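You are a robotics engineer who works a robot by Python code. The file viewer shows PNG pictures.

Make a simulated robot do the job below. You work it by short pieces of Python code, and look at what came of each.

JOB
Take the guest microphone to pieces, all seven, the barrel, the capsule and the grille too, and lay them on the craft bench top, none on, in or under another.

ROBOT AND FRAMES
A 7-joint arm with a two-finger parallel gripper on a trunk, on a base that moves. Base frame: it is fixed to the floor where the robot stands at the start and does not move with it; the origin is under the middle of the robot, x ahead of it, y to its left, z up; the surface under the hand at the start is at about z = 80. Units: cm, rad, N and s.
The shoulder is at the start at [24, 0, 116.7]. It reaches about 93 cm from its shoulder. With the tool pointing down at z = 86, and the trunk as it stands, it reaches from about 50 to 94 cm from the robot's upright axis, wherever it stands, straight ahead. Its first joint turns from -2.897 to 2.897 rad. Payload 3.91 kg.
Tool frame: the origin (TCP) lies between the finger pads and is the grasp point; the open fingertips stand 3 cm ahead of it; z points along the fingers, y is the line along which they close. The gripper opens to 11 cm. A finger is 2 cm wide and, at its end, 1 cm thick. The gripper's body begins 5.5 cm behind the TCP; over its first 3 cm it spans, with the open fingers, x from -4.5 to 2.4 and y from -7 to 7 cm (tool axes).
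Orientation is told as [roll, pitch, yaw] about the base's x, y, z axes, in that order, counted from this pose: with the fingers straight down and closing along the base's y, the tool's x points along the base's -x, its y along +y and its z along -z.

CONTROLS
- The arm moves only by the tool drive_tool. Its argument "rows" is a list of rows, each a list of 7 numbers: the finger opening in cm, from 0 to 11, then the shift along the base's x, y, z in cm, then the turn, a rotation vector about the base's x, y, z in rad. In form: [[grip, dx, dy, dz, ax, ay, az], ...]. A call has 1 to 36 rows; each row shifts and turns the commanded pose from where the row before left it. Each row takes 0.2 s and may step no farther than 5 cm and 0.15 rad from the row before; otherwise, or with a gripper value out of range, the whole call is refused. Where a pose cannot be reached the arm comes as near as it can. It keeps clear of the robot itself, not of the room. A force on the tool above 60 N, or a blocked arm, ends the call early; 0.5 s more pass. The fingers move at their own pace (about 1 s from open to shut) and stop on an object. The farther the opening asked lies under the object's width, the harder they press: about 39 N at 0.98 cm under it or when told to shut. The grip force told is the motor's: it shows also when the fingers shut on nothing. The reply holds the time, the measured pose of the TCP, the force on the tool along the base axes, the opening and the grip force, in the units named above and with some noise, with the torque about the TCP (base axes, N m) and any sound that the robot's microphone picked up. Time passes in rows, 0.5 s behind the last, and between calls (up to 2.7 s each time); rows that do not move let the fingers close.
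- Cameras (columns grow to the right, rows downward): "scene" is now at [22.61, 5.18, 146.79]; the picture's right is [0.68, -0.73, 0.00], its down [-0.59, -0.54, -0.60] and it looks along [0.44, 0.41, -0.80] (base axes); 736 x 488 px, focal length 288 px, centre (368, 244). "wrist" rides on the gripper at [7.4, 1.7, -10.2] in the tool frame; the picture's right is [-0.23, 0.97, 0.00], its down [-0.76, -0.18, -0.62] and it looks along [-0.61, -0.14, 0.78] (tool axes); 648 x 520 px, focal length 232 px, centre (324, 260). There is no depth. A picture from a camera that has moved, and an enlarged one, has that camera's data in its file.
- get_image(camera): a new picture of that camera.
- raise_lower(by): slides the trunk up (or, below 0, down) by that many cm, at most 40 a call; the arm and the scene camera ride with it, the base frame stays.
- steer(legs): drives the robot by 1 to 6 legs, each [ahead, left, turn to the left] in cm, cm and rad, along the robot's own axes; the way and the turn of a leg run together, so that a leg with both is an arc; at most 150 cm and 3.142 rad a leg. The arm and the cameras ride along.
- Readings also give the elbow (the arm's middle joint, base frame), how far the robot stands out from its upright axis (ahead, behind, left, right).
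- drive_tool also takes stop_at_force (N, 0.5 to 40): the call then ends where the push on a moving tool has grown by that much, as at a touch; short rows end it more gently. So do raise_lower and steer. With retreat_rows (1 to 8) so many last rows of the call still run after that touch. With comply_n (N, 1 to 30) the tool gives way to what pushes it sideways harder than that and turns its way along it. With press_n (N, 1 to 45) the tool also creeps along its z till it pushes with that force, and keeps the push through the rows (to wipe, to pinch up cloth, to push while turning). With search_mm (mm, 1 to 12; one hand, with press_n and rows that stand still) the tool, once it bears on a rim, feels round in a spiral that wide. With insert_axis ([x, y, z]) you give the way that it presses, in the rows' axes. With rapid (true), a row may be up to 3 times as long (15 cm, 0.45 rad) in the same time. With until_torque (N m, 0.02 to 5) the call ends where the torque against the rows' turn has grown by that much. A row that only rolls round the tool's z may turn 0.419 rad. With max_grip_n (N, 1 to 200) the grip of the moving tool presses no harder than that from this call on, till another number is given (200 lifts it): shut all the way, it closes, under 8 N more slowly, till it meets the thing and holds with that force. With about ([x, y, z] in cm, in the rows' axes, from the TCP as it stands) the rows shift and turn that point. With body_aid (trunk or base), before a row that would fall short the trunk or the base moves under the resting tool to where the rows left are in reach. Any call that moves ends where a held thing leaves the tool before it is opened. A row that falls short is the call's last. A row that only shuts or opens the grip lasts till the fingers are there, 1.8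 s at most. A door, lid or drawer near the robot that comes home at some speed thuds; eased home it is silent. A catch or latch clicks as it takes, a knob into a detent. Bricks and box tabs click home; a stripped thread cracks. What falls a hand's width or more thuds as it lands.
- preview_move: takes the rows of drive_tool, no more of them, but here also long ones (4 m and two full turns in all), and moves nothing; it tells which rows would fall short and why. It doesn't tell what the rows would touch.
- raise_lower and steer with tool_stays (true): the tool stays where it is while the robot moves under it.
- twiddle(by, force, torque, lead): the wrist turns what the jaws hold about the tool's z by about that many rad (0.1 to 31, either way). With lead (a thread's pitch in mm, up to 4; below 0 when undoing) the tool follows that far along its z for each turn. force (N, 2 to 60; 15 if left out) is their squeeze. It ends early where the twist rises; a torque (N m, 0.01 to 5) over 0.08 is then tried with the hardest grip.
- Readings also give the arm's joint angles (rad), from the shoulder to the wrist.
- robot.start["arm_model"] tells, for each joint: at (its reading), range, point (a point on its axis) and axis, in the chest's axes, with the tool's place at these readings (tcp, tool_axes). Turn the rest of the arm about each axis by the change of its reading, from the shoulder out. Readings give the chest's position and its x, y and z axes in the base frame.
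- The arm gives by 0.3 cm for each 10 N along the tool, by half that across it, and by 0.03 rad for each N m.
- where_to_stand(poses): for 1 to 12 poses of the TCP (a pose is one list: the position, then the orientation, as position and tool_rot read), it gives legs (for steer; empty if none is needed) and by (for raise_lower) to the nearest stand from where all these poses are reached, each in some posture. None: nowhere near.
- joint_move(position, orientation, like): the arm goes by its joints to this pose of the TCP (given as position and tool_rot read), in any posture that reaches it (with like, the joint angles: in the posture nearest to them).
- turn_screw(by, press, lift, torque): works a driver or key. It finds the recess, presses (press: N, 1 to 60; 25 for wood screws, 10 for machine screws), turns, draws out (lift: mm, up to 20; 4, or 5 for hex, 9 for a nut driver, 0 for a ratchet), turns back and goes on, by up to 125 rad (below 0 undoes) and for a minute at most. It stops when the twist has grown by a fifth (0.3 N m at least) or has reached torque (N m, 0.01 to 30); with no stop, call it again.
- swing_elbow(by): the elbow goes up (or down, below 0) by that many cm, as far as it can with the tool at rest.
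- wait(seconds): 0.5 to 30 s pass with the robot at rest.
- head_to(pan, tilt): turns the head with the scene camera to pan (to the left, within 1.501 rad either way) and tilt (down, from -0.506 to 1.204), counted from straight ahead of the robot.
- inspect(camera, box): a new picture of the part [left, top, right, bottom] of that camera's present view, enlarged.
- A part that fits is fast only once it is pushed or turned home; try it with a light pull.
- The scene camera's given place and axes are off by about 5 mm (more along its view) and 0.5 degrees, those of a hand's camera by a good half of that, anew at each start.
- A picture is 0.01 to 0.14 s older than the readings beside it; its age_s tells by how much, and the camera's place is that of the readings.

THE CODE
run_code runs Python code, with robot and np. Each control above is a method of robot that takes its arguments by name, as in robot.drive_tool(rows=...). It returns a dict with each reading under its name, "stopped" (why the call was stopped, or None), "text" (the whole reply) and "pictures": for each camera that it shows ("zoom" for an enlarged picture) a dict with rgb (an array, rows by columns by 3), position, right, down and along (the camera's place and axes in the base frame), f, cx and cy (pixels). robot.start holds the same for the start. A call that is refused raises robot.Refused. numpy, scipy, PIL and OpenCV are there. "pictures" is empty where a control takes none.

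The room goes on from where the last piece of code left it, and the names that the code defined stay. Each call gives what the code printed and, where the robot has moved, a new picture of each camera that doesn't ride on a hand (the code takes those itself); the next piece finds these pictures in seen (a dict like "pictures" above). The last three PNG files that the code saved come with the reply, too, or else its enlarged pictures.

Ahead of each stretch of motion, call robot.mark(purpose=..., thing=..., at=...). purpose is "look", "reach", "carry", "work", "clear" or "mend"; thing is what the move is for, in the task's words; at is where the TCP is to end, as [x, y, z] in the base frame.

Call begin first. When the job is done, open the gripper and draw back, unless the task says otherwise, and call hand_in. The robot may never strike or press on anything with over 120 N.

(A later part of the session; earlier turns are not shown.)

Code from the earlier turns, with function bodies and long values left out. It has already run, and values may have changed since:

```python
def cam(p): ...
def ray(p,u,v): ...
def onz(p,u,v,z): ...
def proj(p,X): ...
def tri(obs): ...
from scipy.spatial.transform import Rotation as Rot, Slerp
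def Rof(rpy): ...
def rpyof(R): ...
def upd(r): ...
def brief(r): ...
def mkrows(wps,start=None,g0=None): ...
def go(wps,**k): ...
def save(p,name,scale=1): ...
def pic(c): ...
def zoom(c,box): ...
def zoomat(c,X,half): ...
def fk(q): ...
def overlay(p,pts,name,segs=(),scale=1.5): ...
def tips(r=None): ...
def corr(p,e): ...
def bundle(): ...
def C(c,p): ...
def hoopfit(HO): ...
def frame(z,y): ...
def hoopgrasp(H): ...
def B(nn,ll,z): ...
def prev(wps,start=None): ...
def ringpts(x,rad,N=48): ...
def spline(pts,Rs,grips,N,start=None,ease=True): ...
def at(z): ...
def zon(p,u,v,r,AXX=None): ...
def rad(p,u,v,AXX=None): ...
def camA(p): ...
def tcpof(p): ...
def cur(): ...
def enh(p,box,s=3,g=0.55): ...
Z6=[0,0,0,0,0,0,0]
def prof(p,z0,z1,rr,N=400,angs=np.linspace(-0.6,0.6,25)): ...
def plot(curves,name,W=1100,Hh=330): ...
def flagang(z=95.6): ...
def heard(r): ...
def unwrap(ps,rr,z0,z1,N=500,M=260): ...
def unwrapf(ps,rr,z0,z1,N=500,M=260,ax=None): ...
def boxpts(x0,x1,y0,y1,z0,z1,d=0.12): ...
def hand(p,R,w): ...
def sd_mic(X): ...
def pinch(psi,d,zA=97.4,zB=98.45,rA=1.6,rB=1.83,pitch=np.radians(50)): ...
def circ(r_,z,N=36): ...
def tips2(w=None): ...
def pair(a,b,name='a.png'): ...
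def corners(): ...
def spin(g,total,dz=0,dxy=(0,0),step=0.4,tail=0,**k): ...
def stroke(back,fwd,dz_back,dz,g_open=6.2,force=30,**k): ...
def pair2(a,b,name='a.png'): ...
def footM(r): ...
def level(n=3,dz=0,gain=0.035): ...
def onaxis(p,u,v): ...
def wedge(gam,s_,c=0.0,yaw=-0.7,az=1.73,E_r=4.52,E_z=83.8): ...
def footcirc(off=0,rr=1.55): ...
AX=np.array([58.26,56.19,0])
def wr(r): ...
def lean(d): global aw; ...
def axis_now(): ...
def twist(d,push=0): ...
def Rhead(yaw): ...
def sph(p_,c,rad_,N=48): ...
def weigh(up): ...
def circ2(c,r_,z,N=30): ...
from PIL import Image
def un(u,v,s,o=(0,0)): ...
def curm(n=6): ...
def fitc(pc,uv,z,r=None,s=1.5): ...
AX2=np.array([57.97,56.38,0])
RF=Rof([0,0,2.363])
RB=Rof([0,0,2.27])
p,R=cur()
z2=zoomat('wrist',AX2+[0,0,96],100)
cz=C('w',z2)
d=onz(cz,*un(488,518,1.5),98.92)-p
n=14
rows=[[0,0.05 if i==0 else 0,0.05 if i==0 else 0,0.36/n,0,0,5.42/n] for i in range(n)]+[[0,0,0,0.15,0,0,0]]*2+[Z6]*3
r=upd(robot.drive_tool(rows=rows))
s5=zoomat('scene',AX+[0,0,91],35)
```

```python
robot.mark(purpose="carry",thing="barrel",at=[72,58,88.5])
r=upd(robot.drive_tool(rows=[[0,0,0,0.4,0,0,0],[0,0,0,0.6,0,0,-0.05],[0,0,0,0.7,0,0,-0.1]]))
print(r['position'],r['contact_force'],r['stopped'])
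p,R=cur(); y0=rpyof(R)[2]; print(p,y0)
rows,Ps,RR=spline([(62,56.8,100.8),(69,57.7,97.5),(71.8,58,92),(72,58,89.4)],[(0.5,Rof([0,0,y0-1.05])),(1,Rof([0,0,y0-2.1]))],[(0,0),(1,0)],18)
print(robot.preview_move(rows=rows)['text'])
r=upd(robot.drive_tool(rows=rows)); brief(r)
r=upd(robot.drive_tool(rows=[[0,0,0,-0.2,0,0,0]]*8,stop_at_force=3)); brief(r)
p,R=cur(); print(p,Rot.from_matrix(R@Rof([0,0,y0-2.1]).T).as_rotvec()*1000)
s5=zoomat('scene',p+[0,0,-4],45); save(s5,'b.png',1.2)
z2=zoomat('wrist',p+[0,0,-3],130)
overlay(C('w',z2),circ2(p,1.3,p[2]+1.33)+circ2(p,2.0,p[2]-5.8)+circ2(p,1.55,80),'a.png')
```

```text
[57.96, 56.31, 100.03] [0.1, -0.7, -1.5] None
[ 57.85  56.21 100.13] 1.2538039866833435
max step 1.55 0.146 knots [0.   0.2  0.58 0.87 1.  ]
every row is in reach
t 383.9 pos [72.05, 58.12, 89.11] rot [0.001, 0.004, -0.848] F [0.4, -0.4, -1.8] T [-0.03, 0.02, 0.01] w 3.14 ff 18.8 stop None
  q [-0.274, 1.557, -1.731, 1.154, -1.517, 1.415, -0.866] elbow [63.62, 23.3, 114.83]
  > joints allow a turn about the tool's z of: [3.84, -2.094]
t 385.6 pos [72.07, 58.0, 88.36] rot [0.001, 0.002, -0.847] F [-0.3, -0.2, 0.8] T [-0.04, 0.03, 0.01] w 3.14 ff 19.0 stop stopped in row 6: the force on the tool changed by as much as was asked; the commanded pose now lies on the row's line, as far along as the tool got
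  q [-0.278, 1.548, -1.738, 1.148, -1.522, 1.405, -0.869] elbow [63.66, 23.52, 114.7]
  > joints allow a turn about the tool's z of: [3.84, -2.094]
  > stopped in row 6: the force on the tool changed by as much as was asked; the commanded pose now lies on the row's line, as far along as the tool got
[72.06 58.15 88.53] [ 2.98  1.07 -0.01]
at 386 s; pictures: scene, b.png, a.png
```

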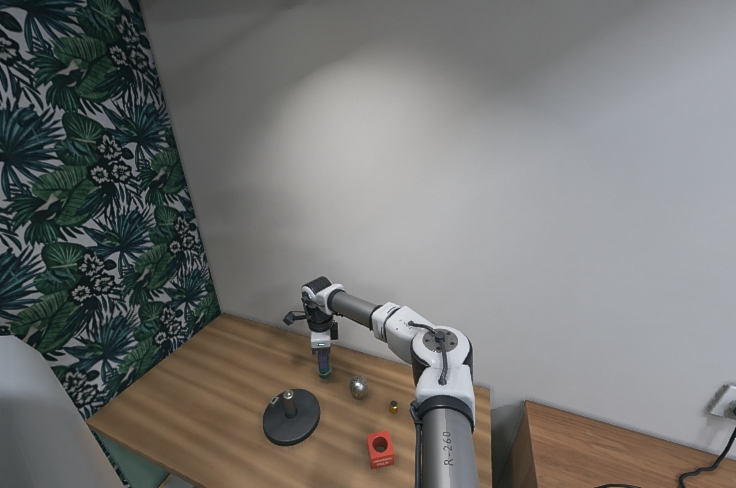

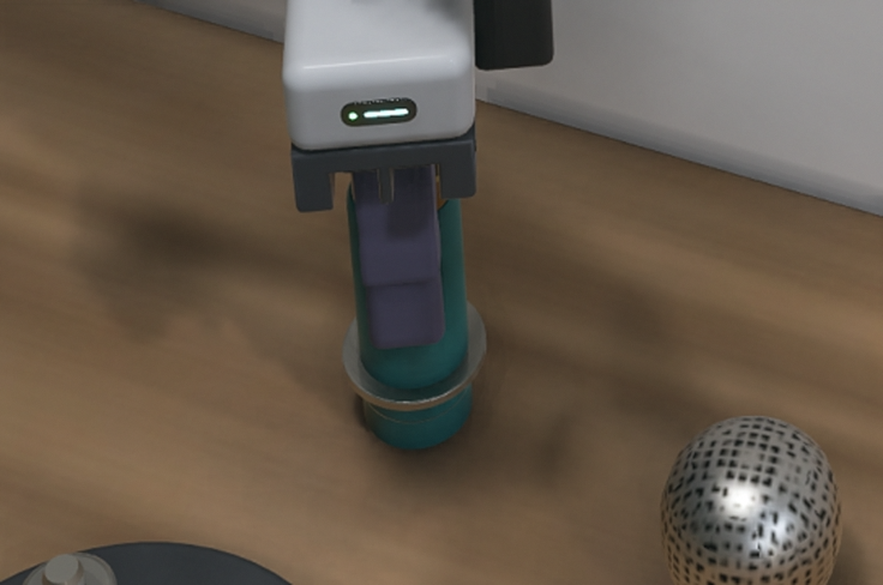

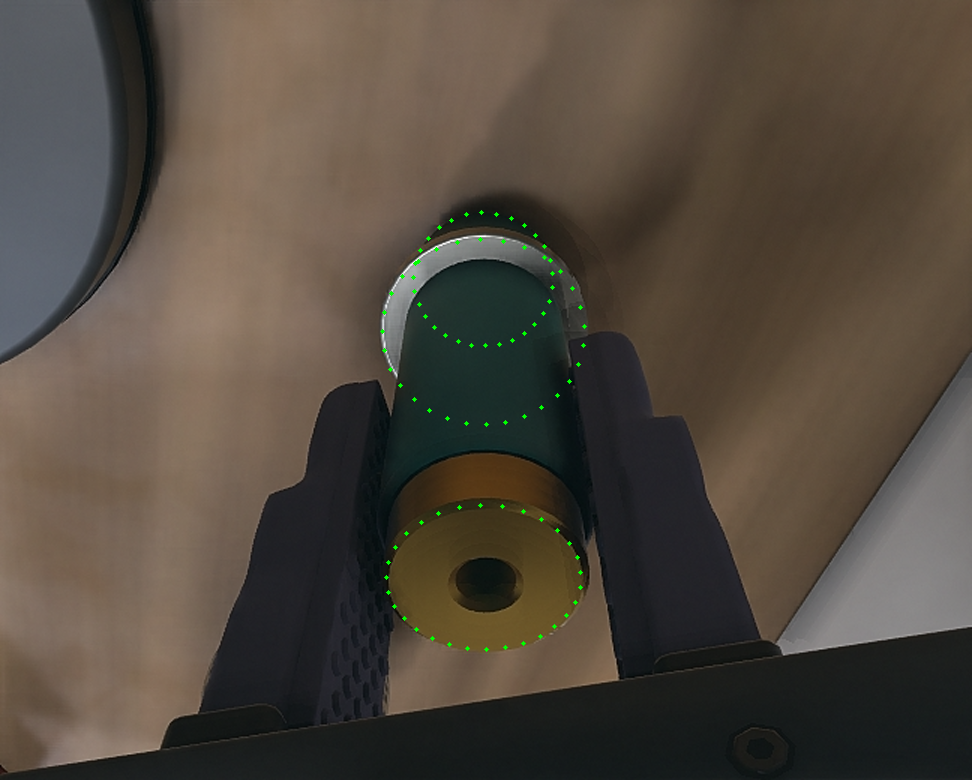

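```python
robot.mark(purpose="clear",thing="barrel",at=[72,58,94.5])
r=upd(robot.drive_tool(rows=[[5.4,0,0,0,0,0,0]]))
robot.mark(purpose="reach",thing="post",at=[57.97,56.3,87.3])
y1=-0.847; yE=2.27-2*np.pi
rows,Ps,RR=spline([(72,58,93.8),(69.5,57.7,96.2),(61,56.7,95.8),(57.97,56.3,92.2)],[(f,Rof([0,0,y1+(yE-y1)*f])) for f in (0.25,0.5,0.75,1)],[(0,5.4),(0.6,5.4),(1,4.4)],23,ease=False)
print(robot.preview_move(rows=rows)['text'])
r=upd(robot.drive_tool(rows=rows)); brief(r)
p,R=cur(); print(p)
z2=zoomat('wrist',AX2+[0,0,87],80)
overlay(C('w',z2),circ2(p,1.17,88.7)+circ2(p,0.4,89.6)+circ2(p,1.6,82.2),'a.png')
```

```text
max step 1.14 0.138 knots [0.   0.24 0.4  0.79 1.  ]
every row is in reach
t 391.7 pos [57.98, 56.24, 92.16] rot [0.0, 0.0, 2.269] F [0.0, 0.0, -0.6] T [0.01, 0.0, -0.02] w 4.35 ff 0.1 stop None
  q [-0.229, 1.749, -1.829, 1.648, -1.407, 1.304, 2.705] elbow [63.6, 21.68, 121.58]
  > joints allow a turn about the tool's z of: [0.524, -5.585]
[57.96 56.2  92.01]
at 392 s; pictures: scene, a.png
```

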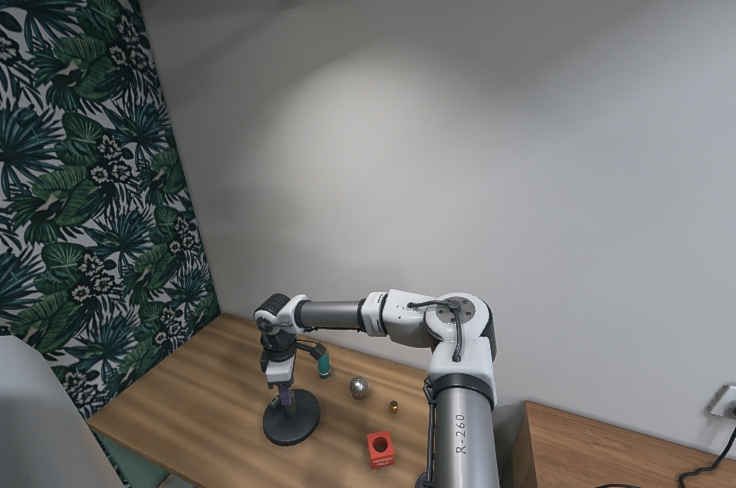

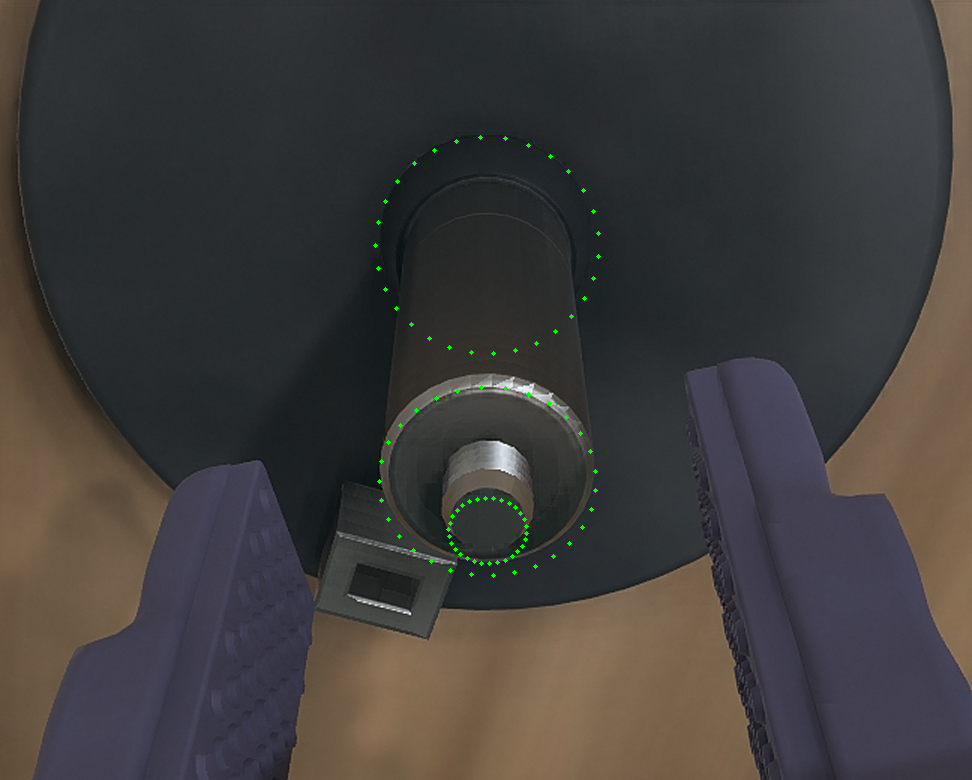

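```python
rows=[[4.2,0,0.01,-1.5,0,0,0],[3.8,0,0.01,-1.7,0,0,0],[3.5,0,0,-1.1,0,0,0],[3.3,0,0,-0.55,0,0,0],Z6,Z6,Z6]
r=upd(robot.drive_tool(rows=rows,max_grip_n=200)); brief(r)
sA=zoomat('scene',AX+[0,0,83],45)
robot.mark(purpose="work",thing="post",at=[57.97,56.25,88.0])
F=np.array(r['mean force'])
rows=[[0,F[0]*0.004,F[1]*0.004,0.003,0,0,0.1]]*4+[[0,0,0,0.004,0,0,0.15]]*2
r=upd(robot.drive_tool(rows=rows,until_torque=0.7)); brief(r)
sB=zoomat('scene',AX+[0,0,83],45)
Image.fromarray(np.hstack([sA['rgb'],sB['rgb']])).save('b.png')
```

```text
t 393.9 pos [58.1, 56.36, 87.23] rot [0.002, 0.0, 2.269] F [0.6, 0.5, -0.1] T [0.03, 0.0, -0.02] w 2.31 ff 39.0 stop None
  q [-0.253, 1.684, -1.892, 1.623, -1.468, 1.246, 2.714] elbow [63.75, 22.35, 119.01]
  > mean force: [0.75, 0.53, 0.1]
  > joints allow a turn about the tool's z of: [0.524, -5.585]
t 395.5 pos [57.97, 56.38, 87.32] rot [0.002, -0.002, 2.972] F [-4.2, 1.5, 0.3] T [0.02, 0.04, 0.01] w 2.31 ff 39.2 stop None
  q [-0.246, 1.669, -1.876, 1.625, -1.484, 1.264, 2.011] elbow [63.9, 21.96, 118.67]
  > joints allow a turn about the tool's z of: [1.222, -4.887]
at 396 s; pictures: scene, b.png
```

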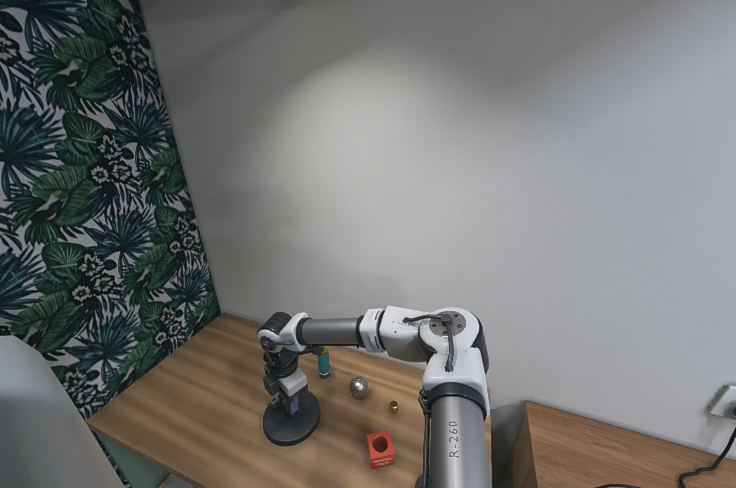

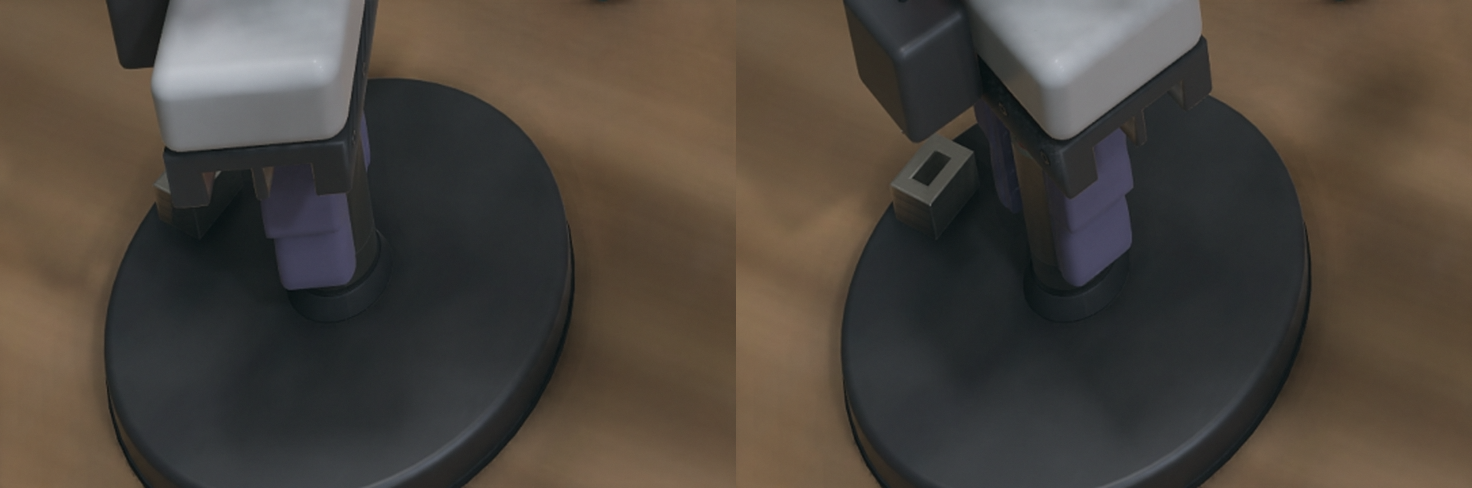

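```python
r=spin(0,4.7,dz=0.3,dxy=(-0.04,0.0),tail=3,max_grip_n=22)
```

```text
t 398.6 pos [58.08, 56.23, 87.54] rot [0.002, -0.003, 1.391] F [0.1, 4.4, -2.3] T [-0.03, 0.02, -0.02] w 2.33 ff 23.8 stop None
  q [-0.229, 1.611, -1.813, 1.625, -1.543, 1.325, -2.688] elbow [64.09, 21.86, 116.58]
  > mean force: [0.48, 4.99, -2.71]
  > joints allow a turn about the tool's z of: [5.934, -0.175]
at 399 s; pictures: scene
```

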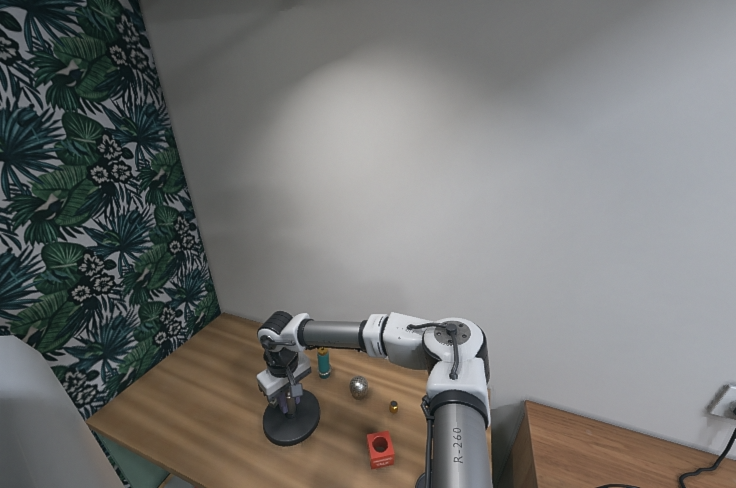

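```python
def stroke2(dz_back,dz,dxy=(0,0)):
    n=13
    rows=[[3.5,dxy[0],dxy[1],dz_back,0,0,0],[3.5,0,0,0,0,0,0]]+[[3.5,0,0,0,0,0,-5.4/n]]*n+[Z6]+[[0,0,0,dz/n,0,0,5.4/n]]*n+[Z6]*3
    rows=rows[:1]+rows[2:] if False else rows
    # open first (a row of its own waits for the fingers), wind back, shut, turn
    rows=[[3.5,0,0,0,0,0,0],[3.5,dxy[0],dxy[1],dz_back,0,0,0]]+[[3.5,0,0,0,0,0,-5.4/n]]*n+[Z6]+[[0,0,0,dz/n,0,0,5.4/n]]*n+[Z6]*3
    r=upd(robot.drive_tool(rows=rows)); brief(r); return r
r=stroke2(-0.2,0.42,(0,0.04))
s5=zoomat('scene',AX+[0,0,84],25); save(s5,'b.png',1.2)
```

```text
t 407.2 pos [58.04, 56.25, 87.57] rot [0.0, 0.005, 1.384] F [-0.3, -0.3, -4.3] T [0.04, -0.04, 0.04] w 2.33 ff 23.1 stop None
  q [-0.229, 1.613, -1.813, 1.625, -1.539, 1.33, -2.681] elbow [64.24, 21.62, 116.82]
  > mean force: [-0.98, -0.22, -3.9]
  > joints allow a turn about the tool's z of: [5.934, -0.175]
at 407 s; pictures: scene, b.png
```

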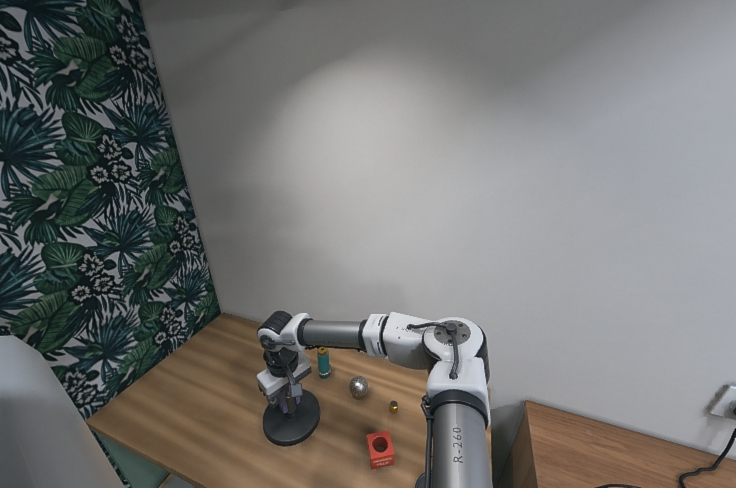

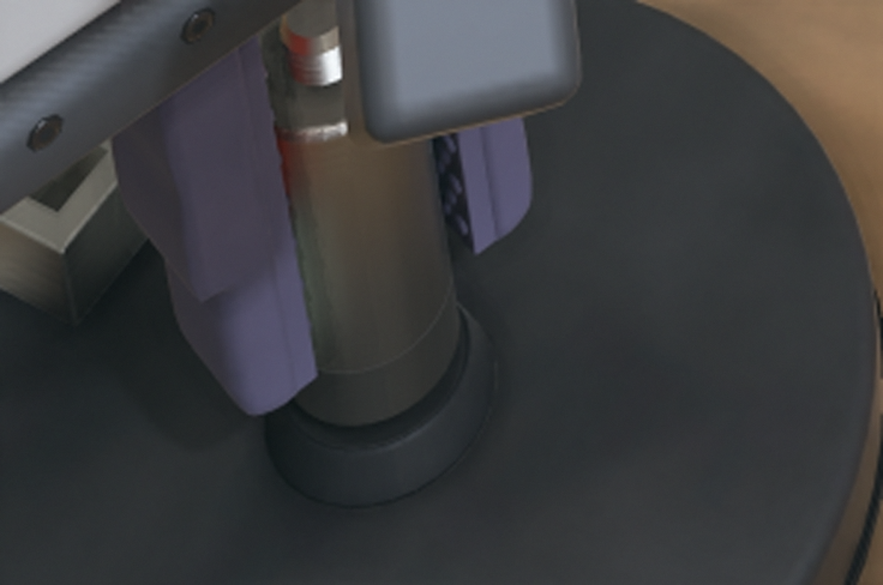

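```python
r=stroke2(-0.27,0.48)
s5=zoomat('scene',AX+[0,0,84],25); save(s5,'b.png',1.2)
```

```text
t 415.6 pos [58.07, 56.22, 87.6] rot [-0.002, -0.001, 1.385] F [-2.8, -1.0, -12.3] T [0.09, -0.06, 0.05] w 2.32 ff 19.5 stop None
  q [-0.225, 1.614, -1.812, 1.63, -1.541, 1.328, -2.683] elbow [63.99, 21.38, 116.56]
  > mean force: [-2.32, 0.05, -10.95]
  > joints allow a turn about the tool's z of: [5.934, -0.175]
at 416 s; pictures: scene, b.png
```

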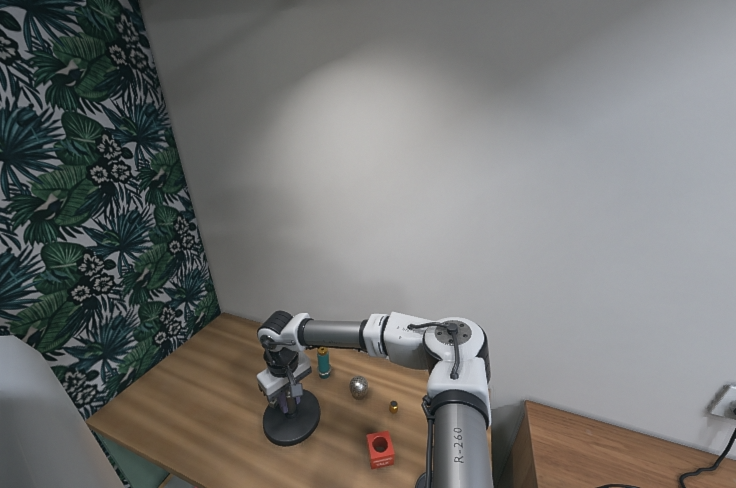

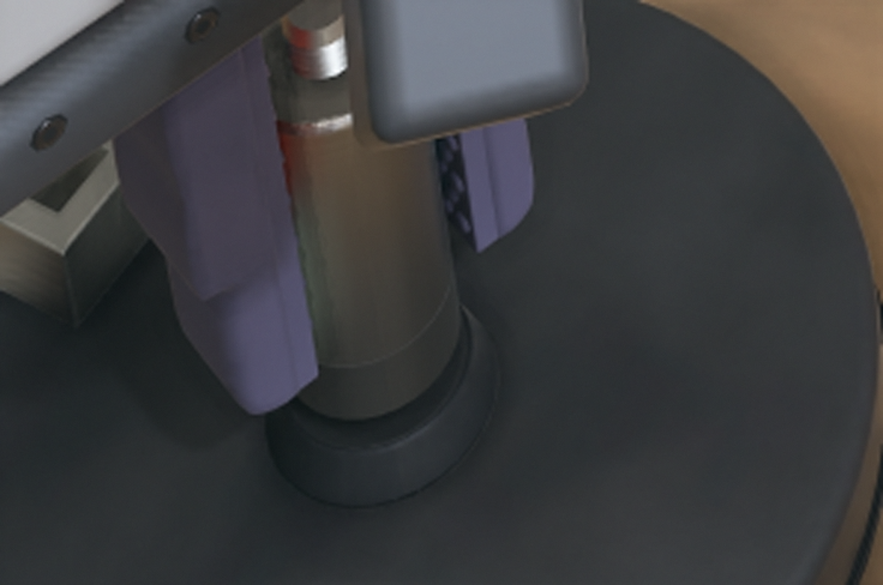

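```python
r=stroke2(-0.42,0.42,(-0.02,0))
s5=zoomat('scene',AX+[0,0,84],25); save(s5,'b.png',1.2)
```

```text
t 424.2 pos [58.04, 56.19, 87.64] rot [0.002, 0.0, 1.386] F [-0.6, -0.6, -6.9] T [0.0, 0.0, 0.04] w 2.32 ff 18.1 stop None
  q [-0.225, 1.614, -1.812, 1.628, -1.539, 1.326, -2.681] elbow [63.99, 21.38, 116.56]
  > mean force: [-1.09, 0.16, -5.47]
  > joints allow a turn about the tool's z of: [5.934, -0.175]
at 424 s; pictures: scene, b.png
```

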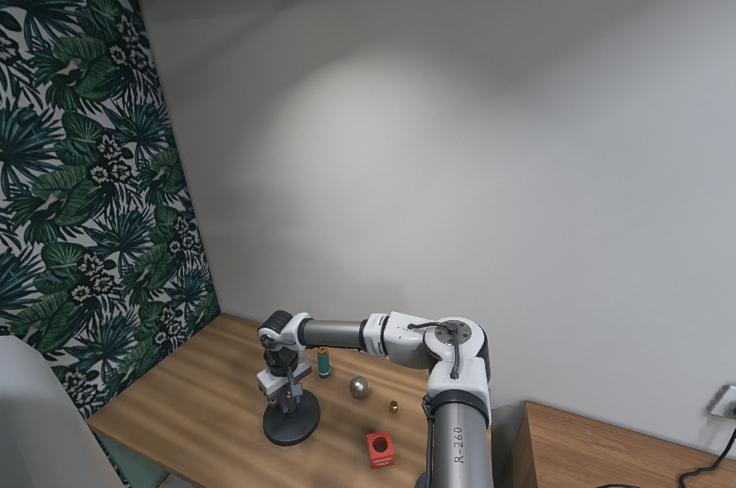

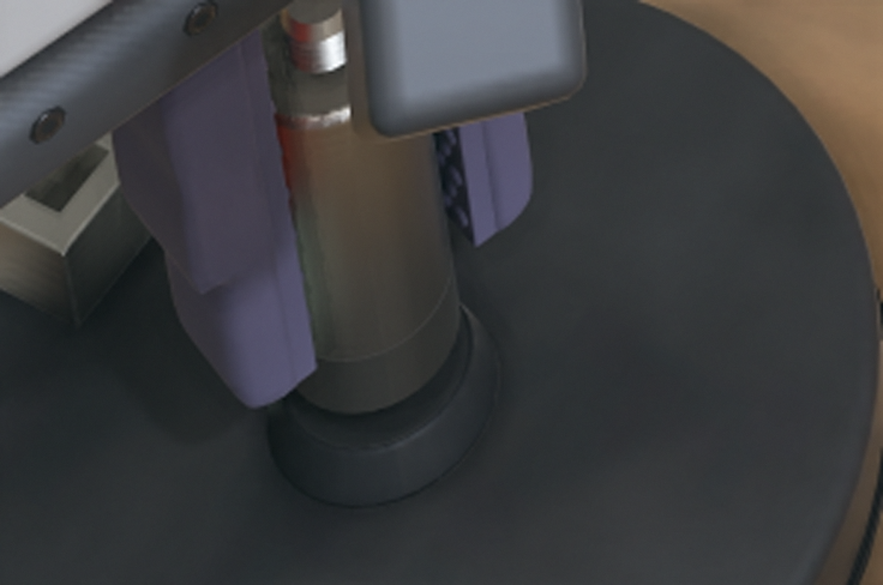

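```python
r=stroke2(-0.3,0.42,(-0.01,0))
s5=zoomat('scene',AX+[0,0,84],25); save(s5,'b.png',1.2)
```

```text
t 432.6 pos [57.92, 56.25, 88.08] rot [0.003, 0.002, 1.384] F [-0.4, 0.2, -1.5] T [0.0, 0.02, -0.01] w 2.32 ff 19.4 stop None
  q [-0.225, 1.618, -1.806, 1.627, -1.532, 1.333, -2.683] elbow [64.13, 21.83, 116.64]
  > mean force: [0.19, 0.1, -0.96]
  > joints allow a turn about the tool's z of: [5.934, -0.175]
at 433 s; pictures: scene, b.png
```

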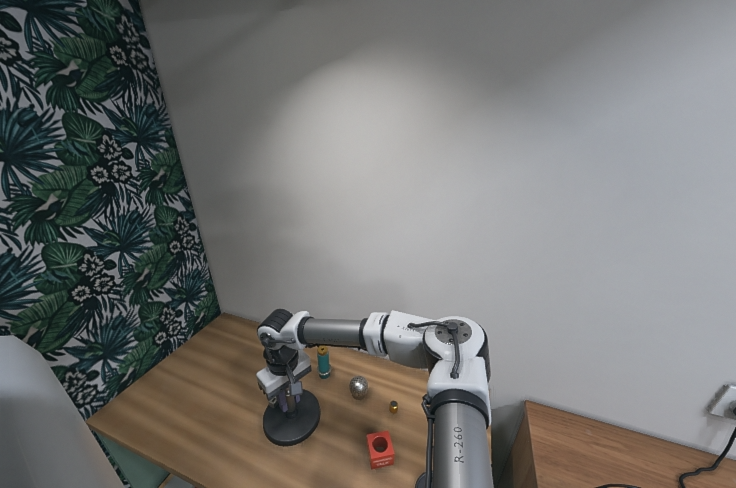

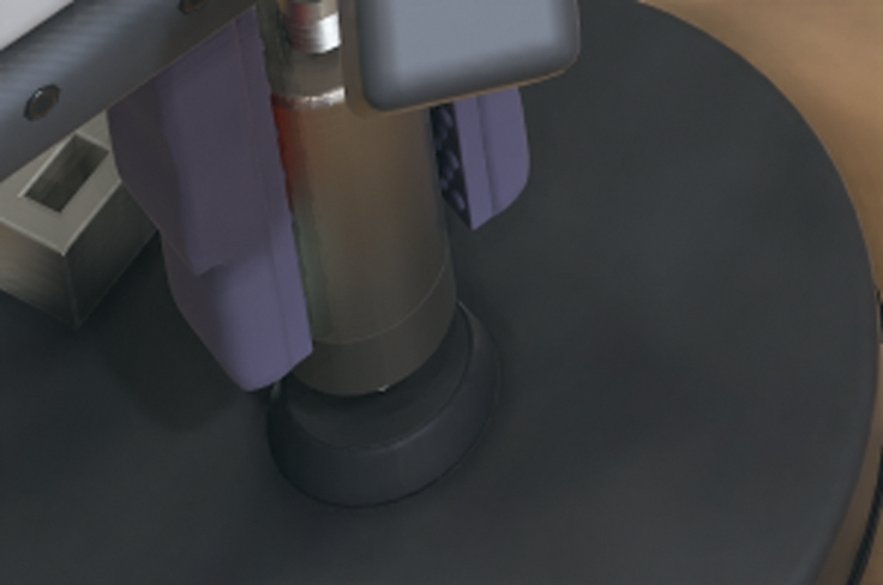

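```python
robot.mark(purpose="carry",thing="post",at=[61,43.3,84.3])
p,R=cur(); y0=rpyof(R)[2]
rows,Ps,RR=spline([(p[0],p[1],90.0),(58.5,54,91.0),(60.3,46.5,89.8),(61,43.3,86.4)],[(0.12,R),(1,Rof([0,0,0.4]))],[(0,0),(1,0)],14)
print(np.round(Ps[:5],2))
r=upd(robot.drive_tool(rows=rows)); brief(r)
p,R=cur(); print(p)
s5=zoomat('scene',[59.5,50,83],50); save(s5,'b.png',1.5)
z2=zoomat('wrist',p+[0,0,-3],110)
overlay(C('w',z2),circ2(p,1.17,p[2]+1.6)+circ2(p,1.17,p[2]-4.2),'a.png')
```

```text
max step 1.62 0.1 knots [0.   0.12 0.27 0.72 1.  ]
[[58.   56.25 87.97]
 [58.   56.25 88.9 ]
 [58.   56.25 89.8 ]
 [58.09 55.85 90.47]
 [58.4  54.43 90.96]]
t 435.8 pos [61.05, 43.33, 86.41] rot [-0.003, 0.001, 0.407] F [0.2, 0.2, 0.0] T [0.0, 0.01, 0.01] w 2.32 ff 19.5 stop None
  q [0.119, 1.663, -1.874, 1.944, -1.593, 1.257, -1.733] elbow [65.98, 9.22, 118.41]
  > joints allow a turn about the tool's z of: [4.712, -1.222]
[61.04 43.28 86.41]
at 436 s; pictures: scene, b.png, a.png
```

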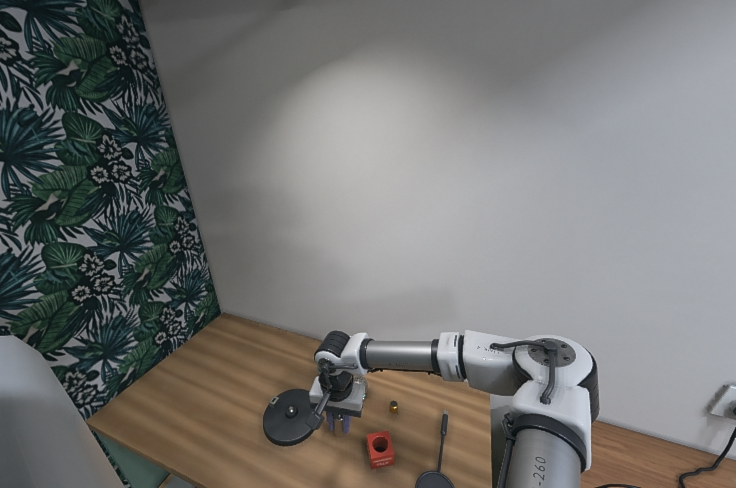

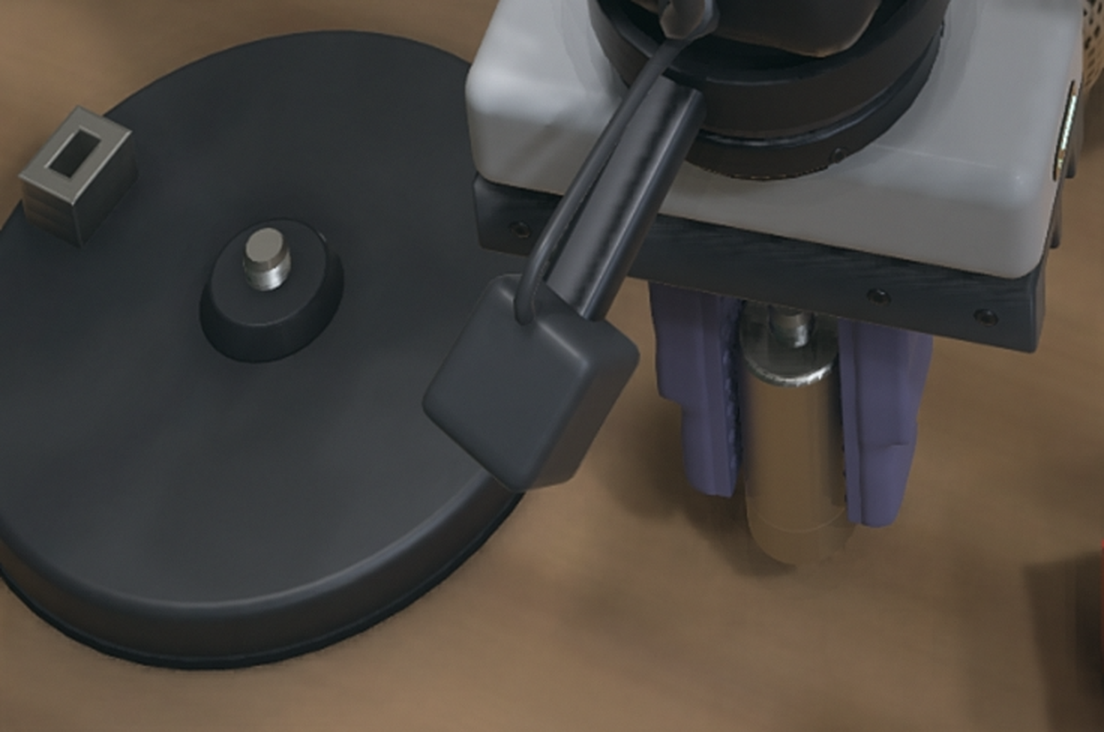

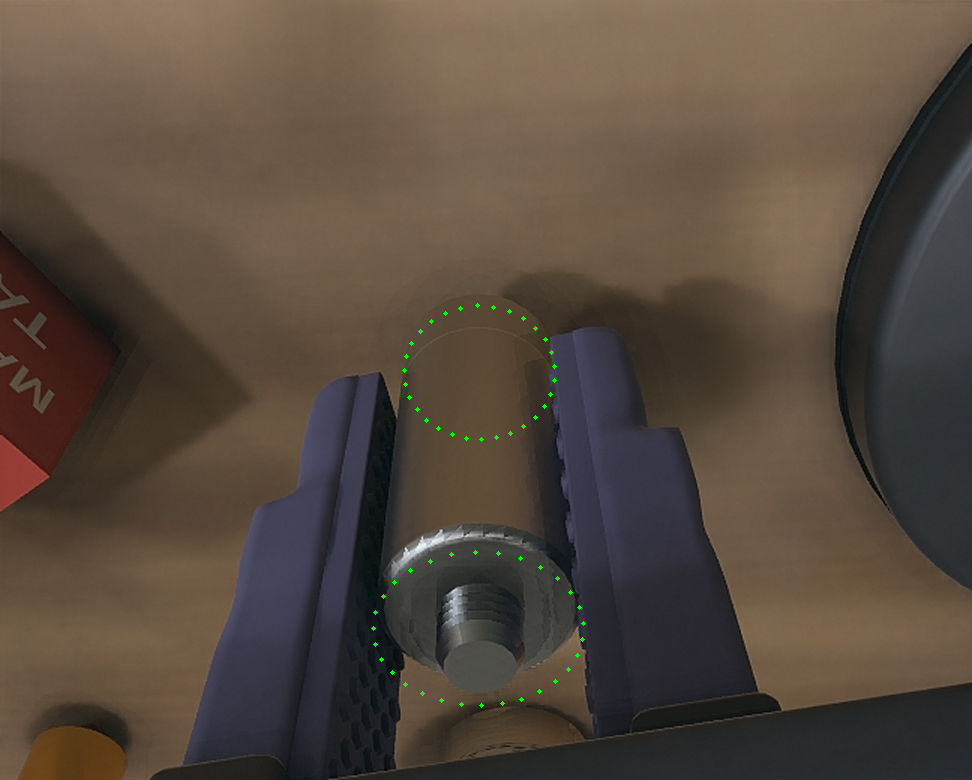

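```python
r=upd(robot.drive_tool(rows=[[0,0,0,-0.45,0,0,0]]*2+[[0,0,0,-0.22,0,0,0]]*8,stop_at_force=2.5)); brief(r)
p,R=cur(); print(p)
s5=zoomat('scene',[61,43.3,82],30); save(s5,'b.png',1.2)
```

```text
t 438.2 pos [61.16, 43.36, 84.48] rot [-0.002, 0.0, 0.4] F [0.5, -1.1, 0.4] T [0.01, 0.01, 0.01] w 2.32 ff 19.9 stop stopped in row 9: the force on the tool changed by as much as was asked; the commanded pose now lies on the row's line, as far along as the tool got
  q [0.108, 1.635, -1.909, 1.925, -1.628, 1.234, -1.724] elbow [66.02, 9.75, 117.17]
  > joints allow a turn about the tool's z of: [4.712, -1.222]
  > stopped in row 9: the force on the tool changed by as much as was asked; the commanded pose now lies on the row's line, as far along as the tool got
[61.1  43.3  84.51]
at 438 s; pictures: scene, b.png
```

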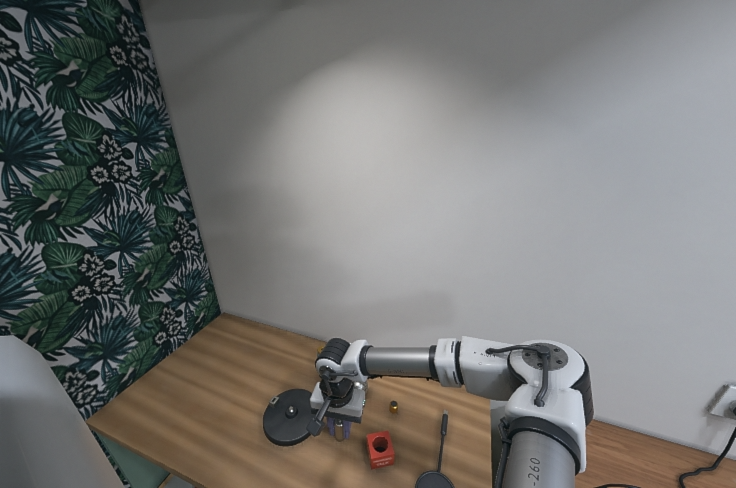

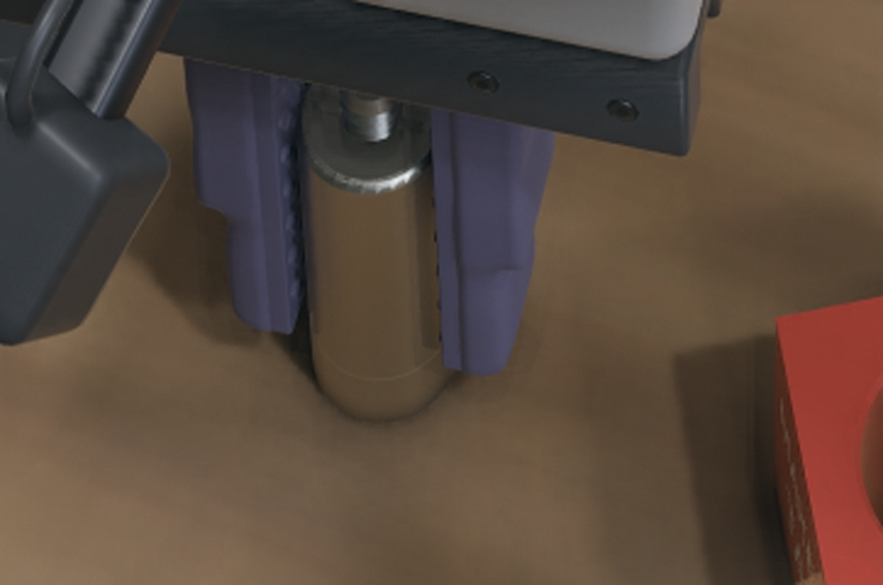

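```python
robot.mark(purpose="clear",thing="post",at=[59,41,107])
rows=[[4.4,0,0,0,0,0,0],[4.6,0,0,1.2,0,0,0],[5,0,0,2.3,0,0,0],[6,0,0,3,0,0,0],[7,0,0,3.3,0,0,0],[8,-0.4,-0.4,3.4,0,0,0],[8,-0.6,-0.7,3.3,0,0,0],[8,-0.6,-0.7,3,0,0,0],[8,-0.4,-0.4,2,0,0,0],[8,-0.1,-0.1,1,0,0,0]]
r=upd(robot.drive_tool(rows=rows)); brief(r)
r=upd(robot.wait(seconds=2)); print(heard(r))
save(pic('wrist'),'a.png',2)
s5=zoom('scene',[240,330,500,488]); save(s5,'b.png',1.7)
```

```text
t 441.1 pos [58.96, 41.0, 107.01] rot [0.0, -0.002, 0.4] F [0.0, 0.2, -0.9] T [0.01, 0.0, -0.03] w 7.95 ff 0.3 stop None
  q [0.253, 1.899, -1.454, 2.035, -1.227, 1.524, -1.749] elbow [63.39, 5.17, 127.93]
  > joints allow a turn about the tool's z of: [4.887, -1.222]
[]
at 443 s; pictures: scene, a.png, b.png
```

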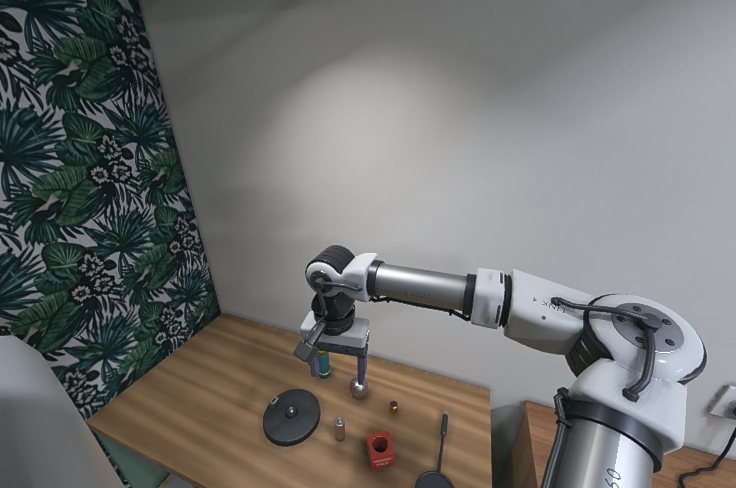

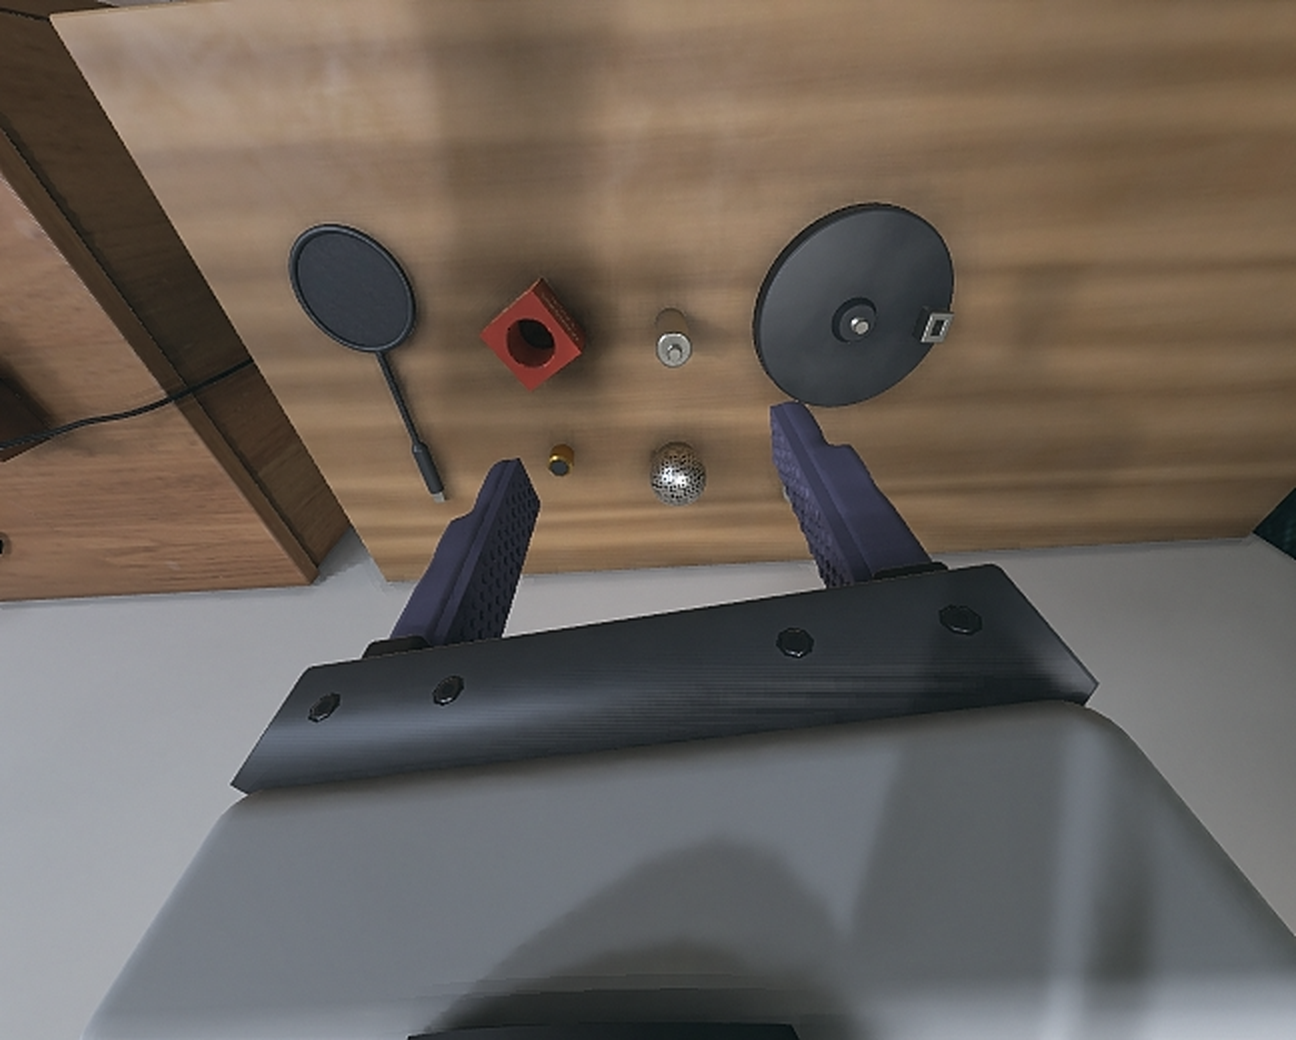

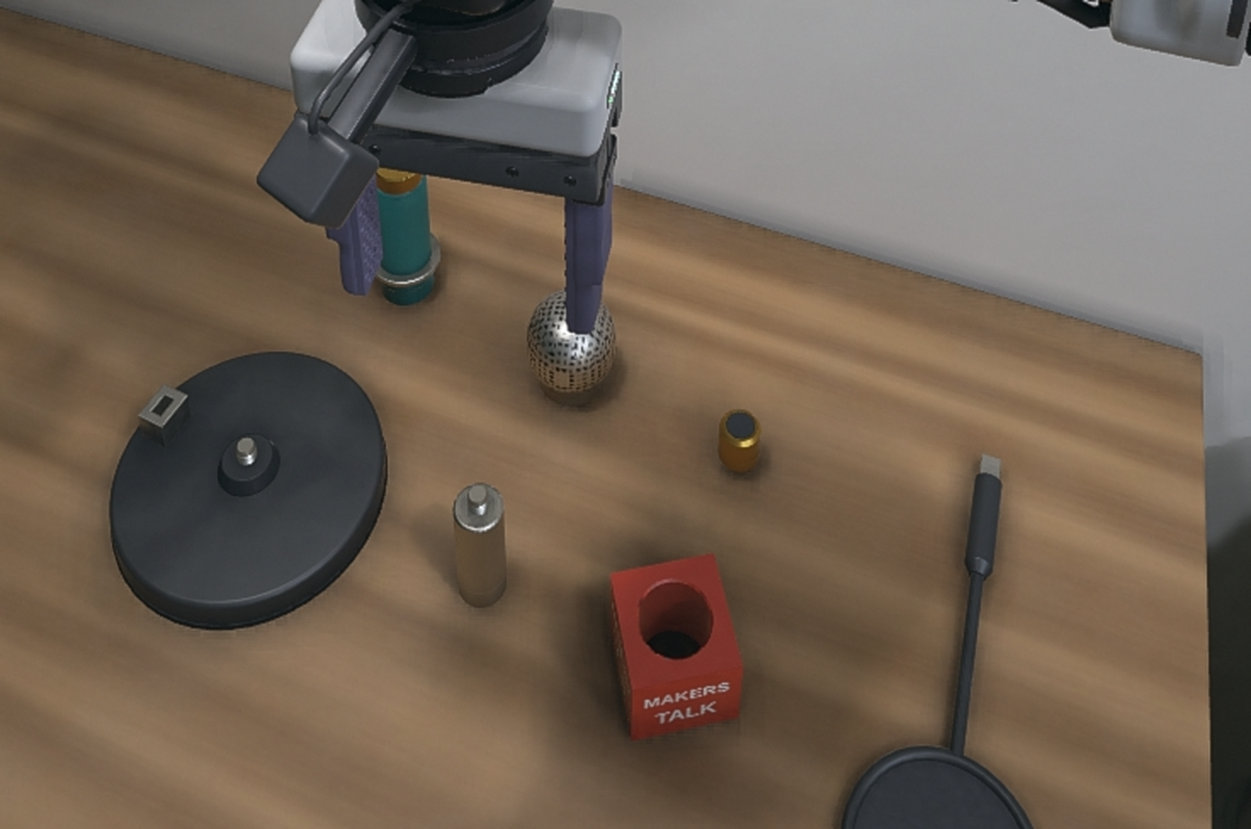

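Request:
hand_in()

```text
Handed in.
```

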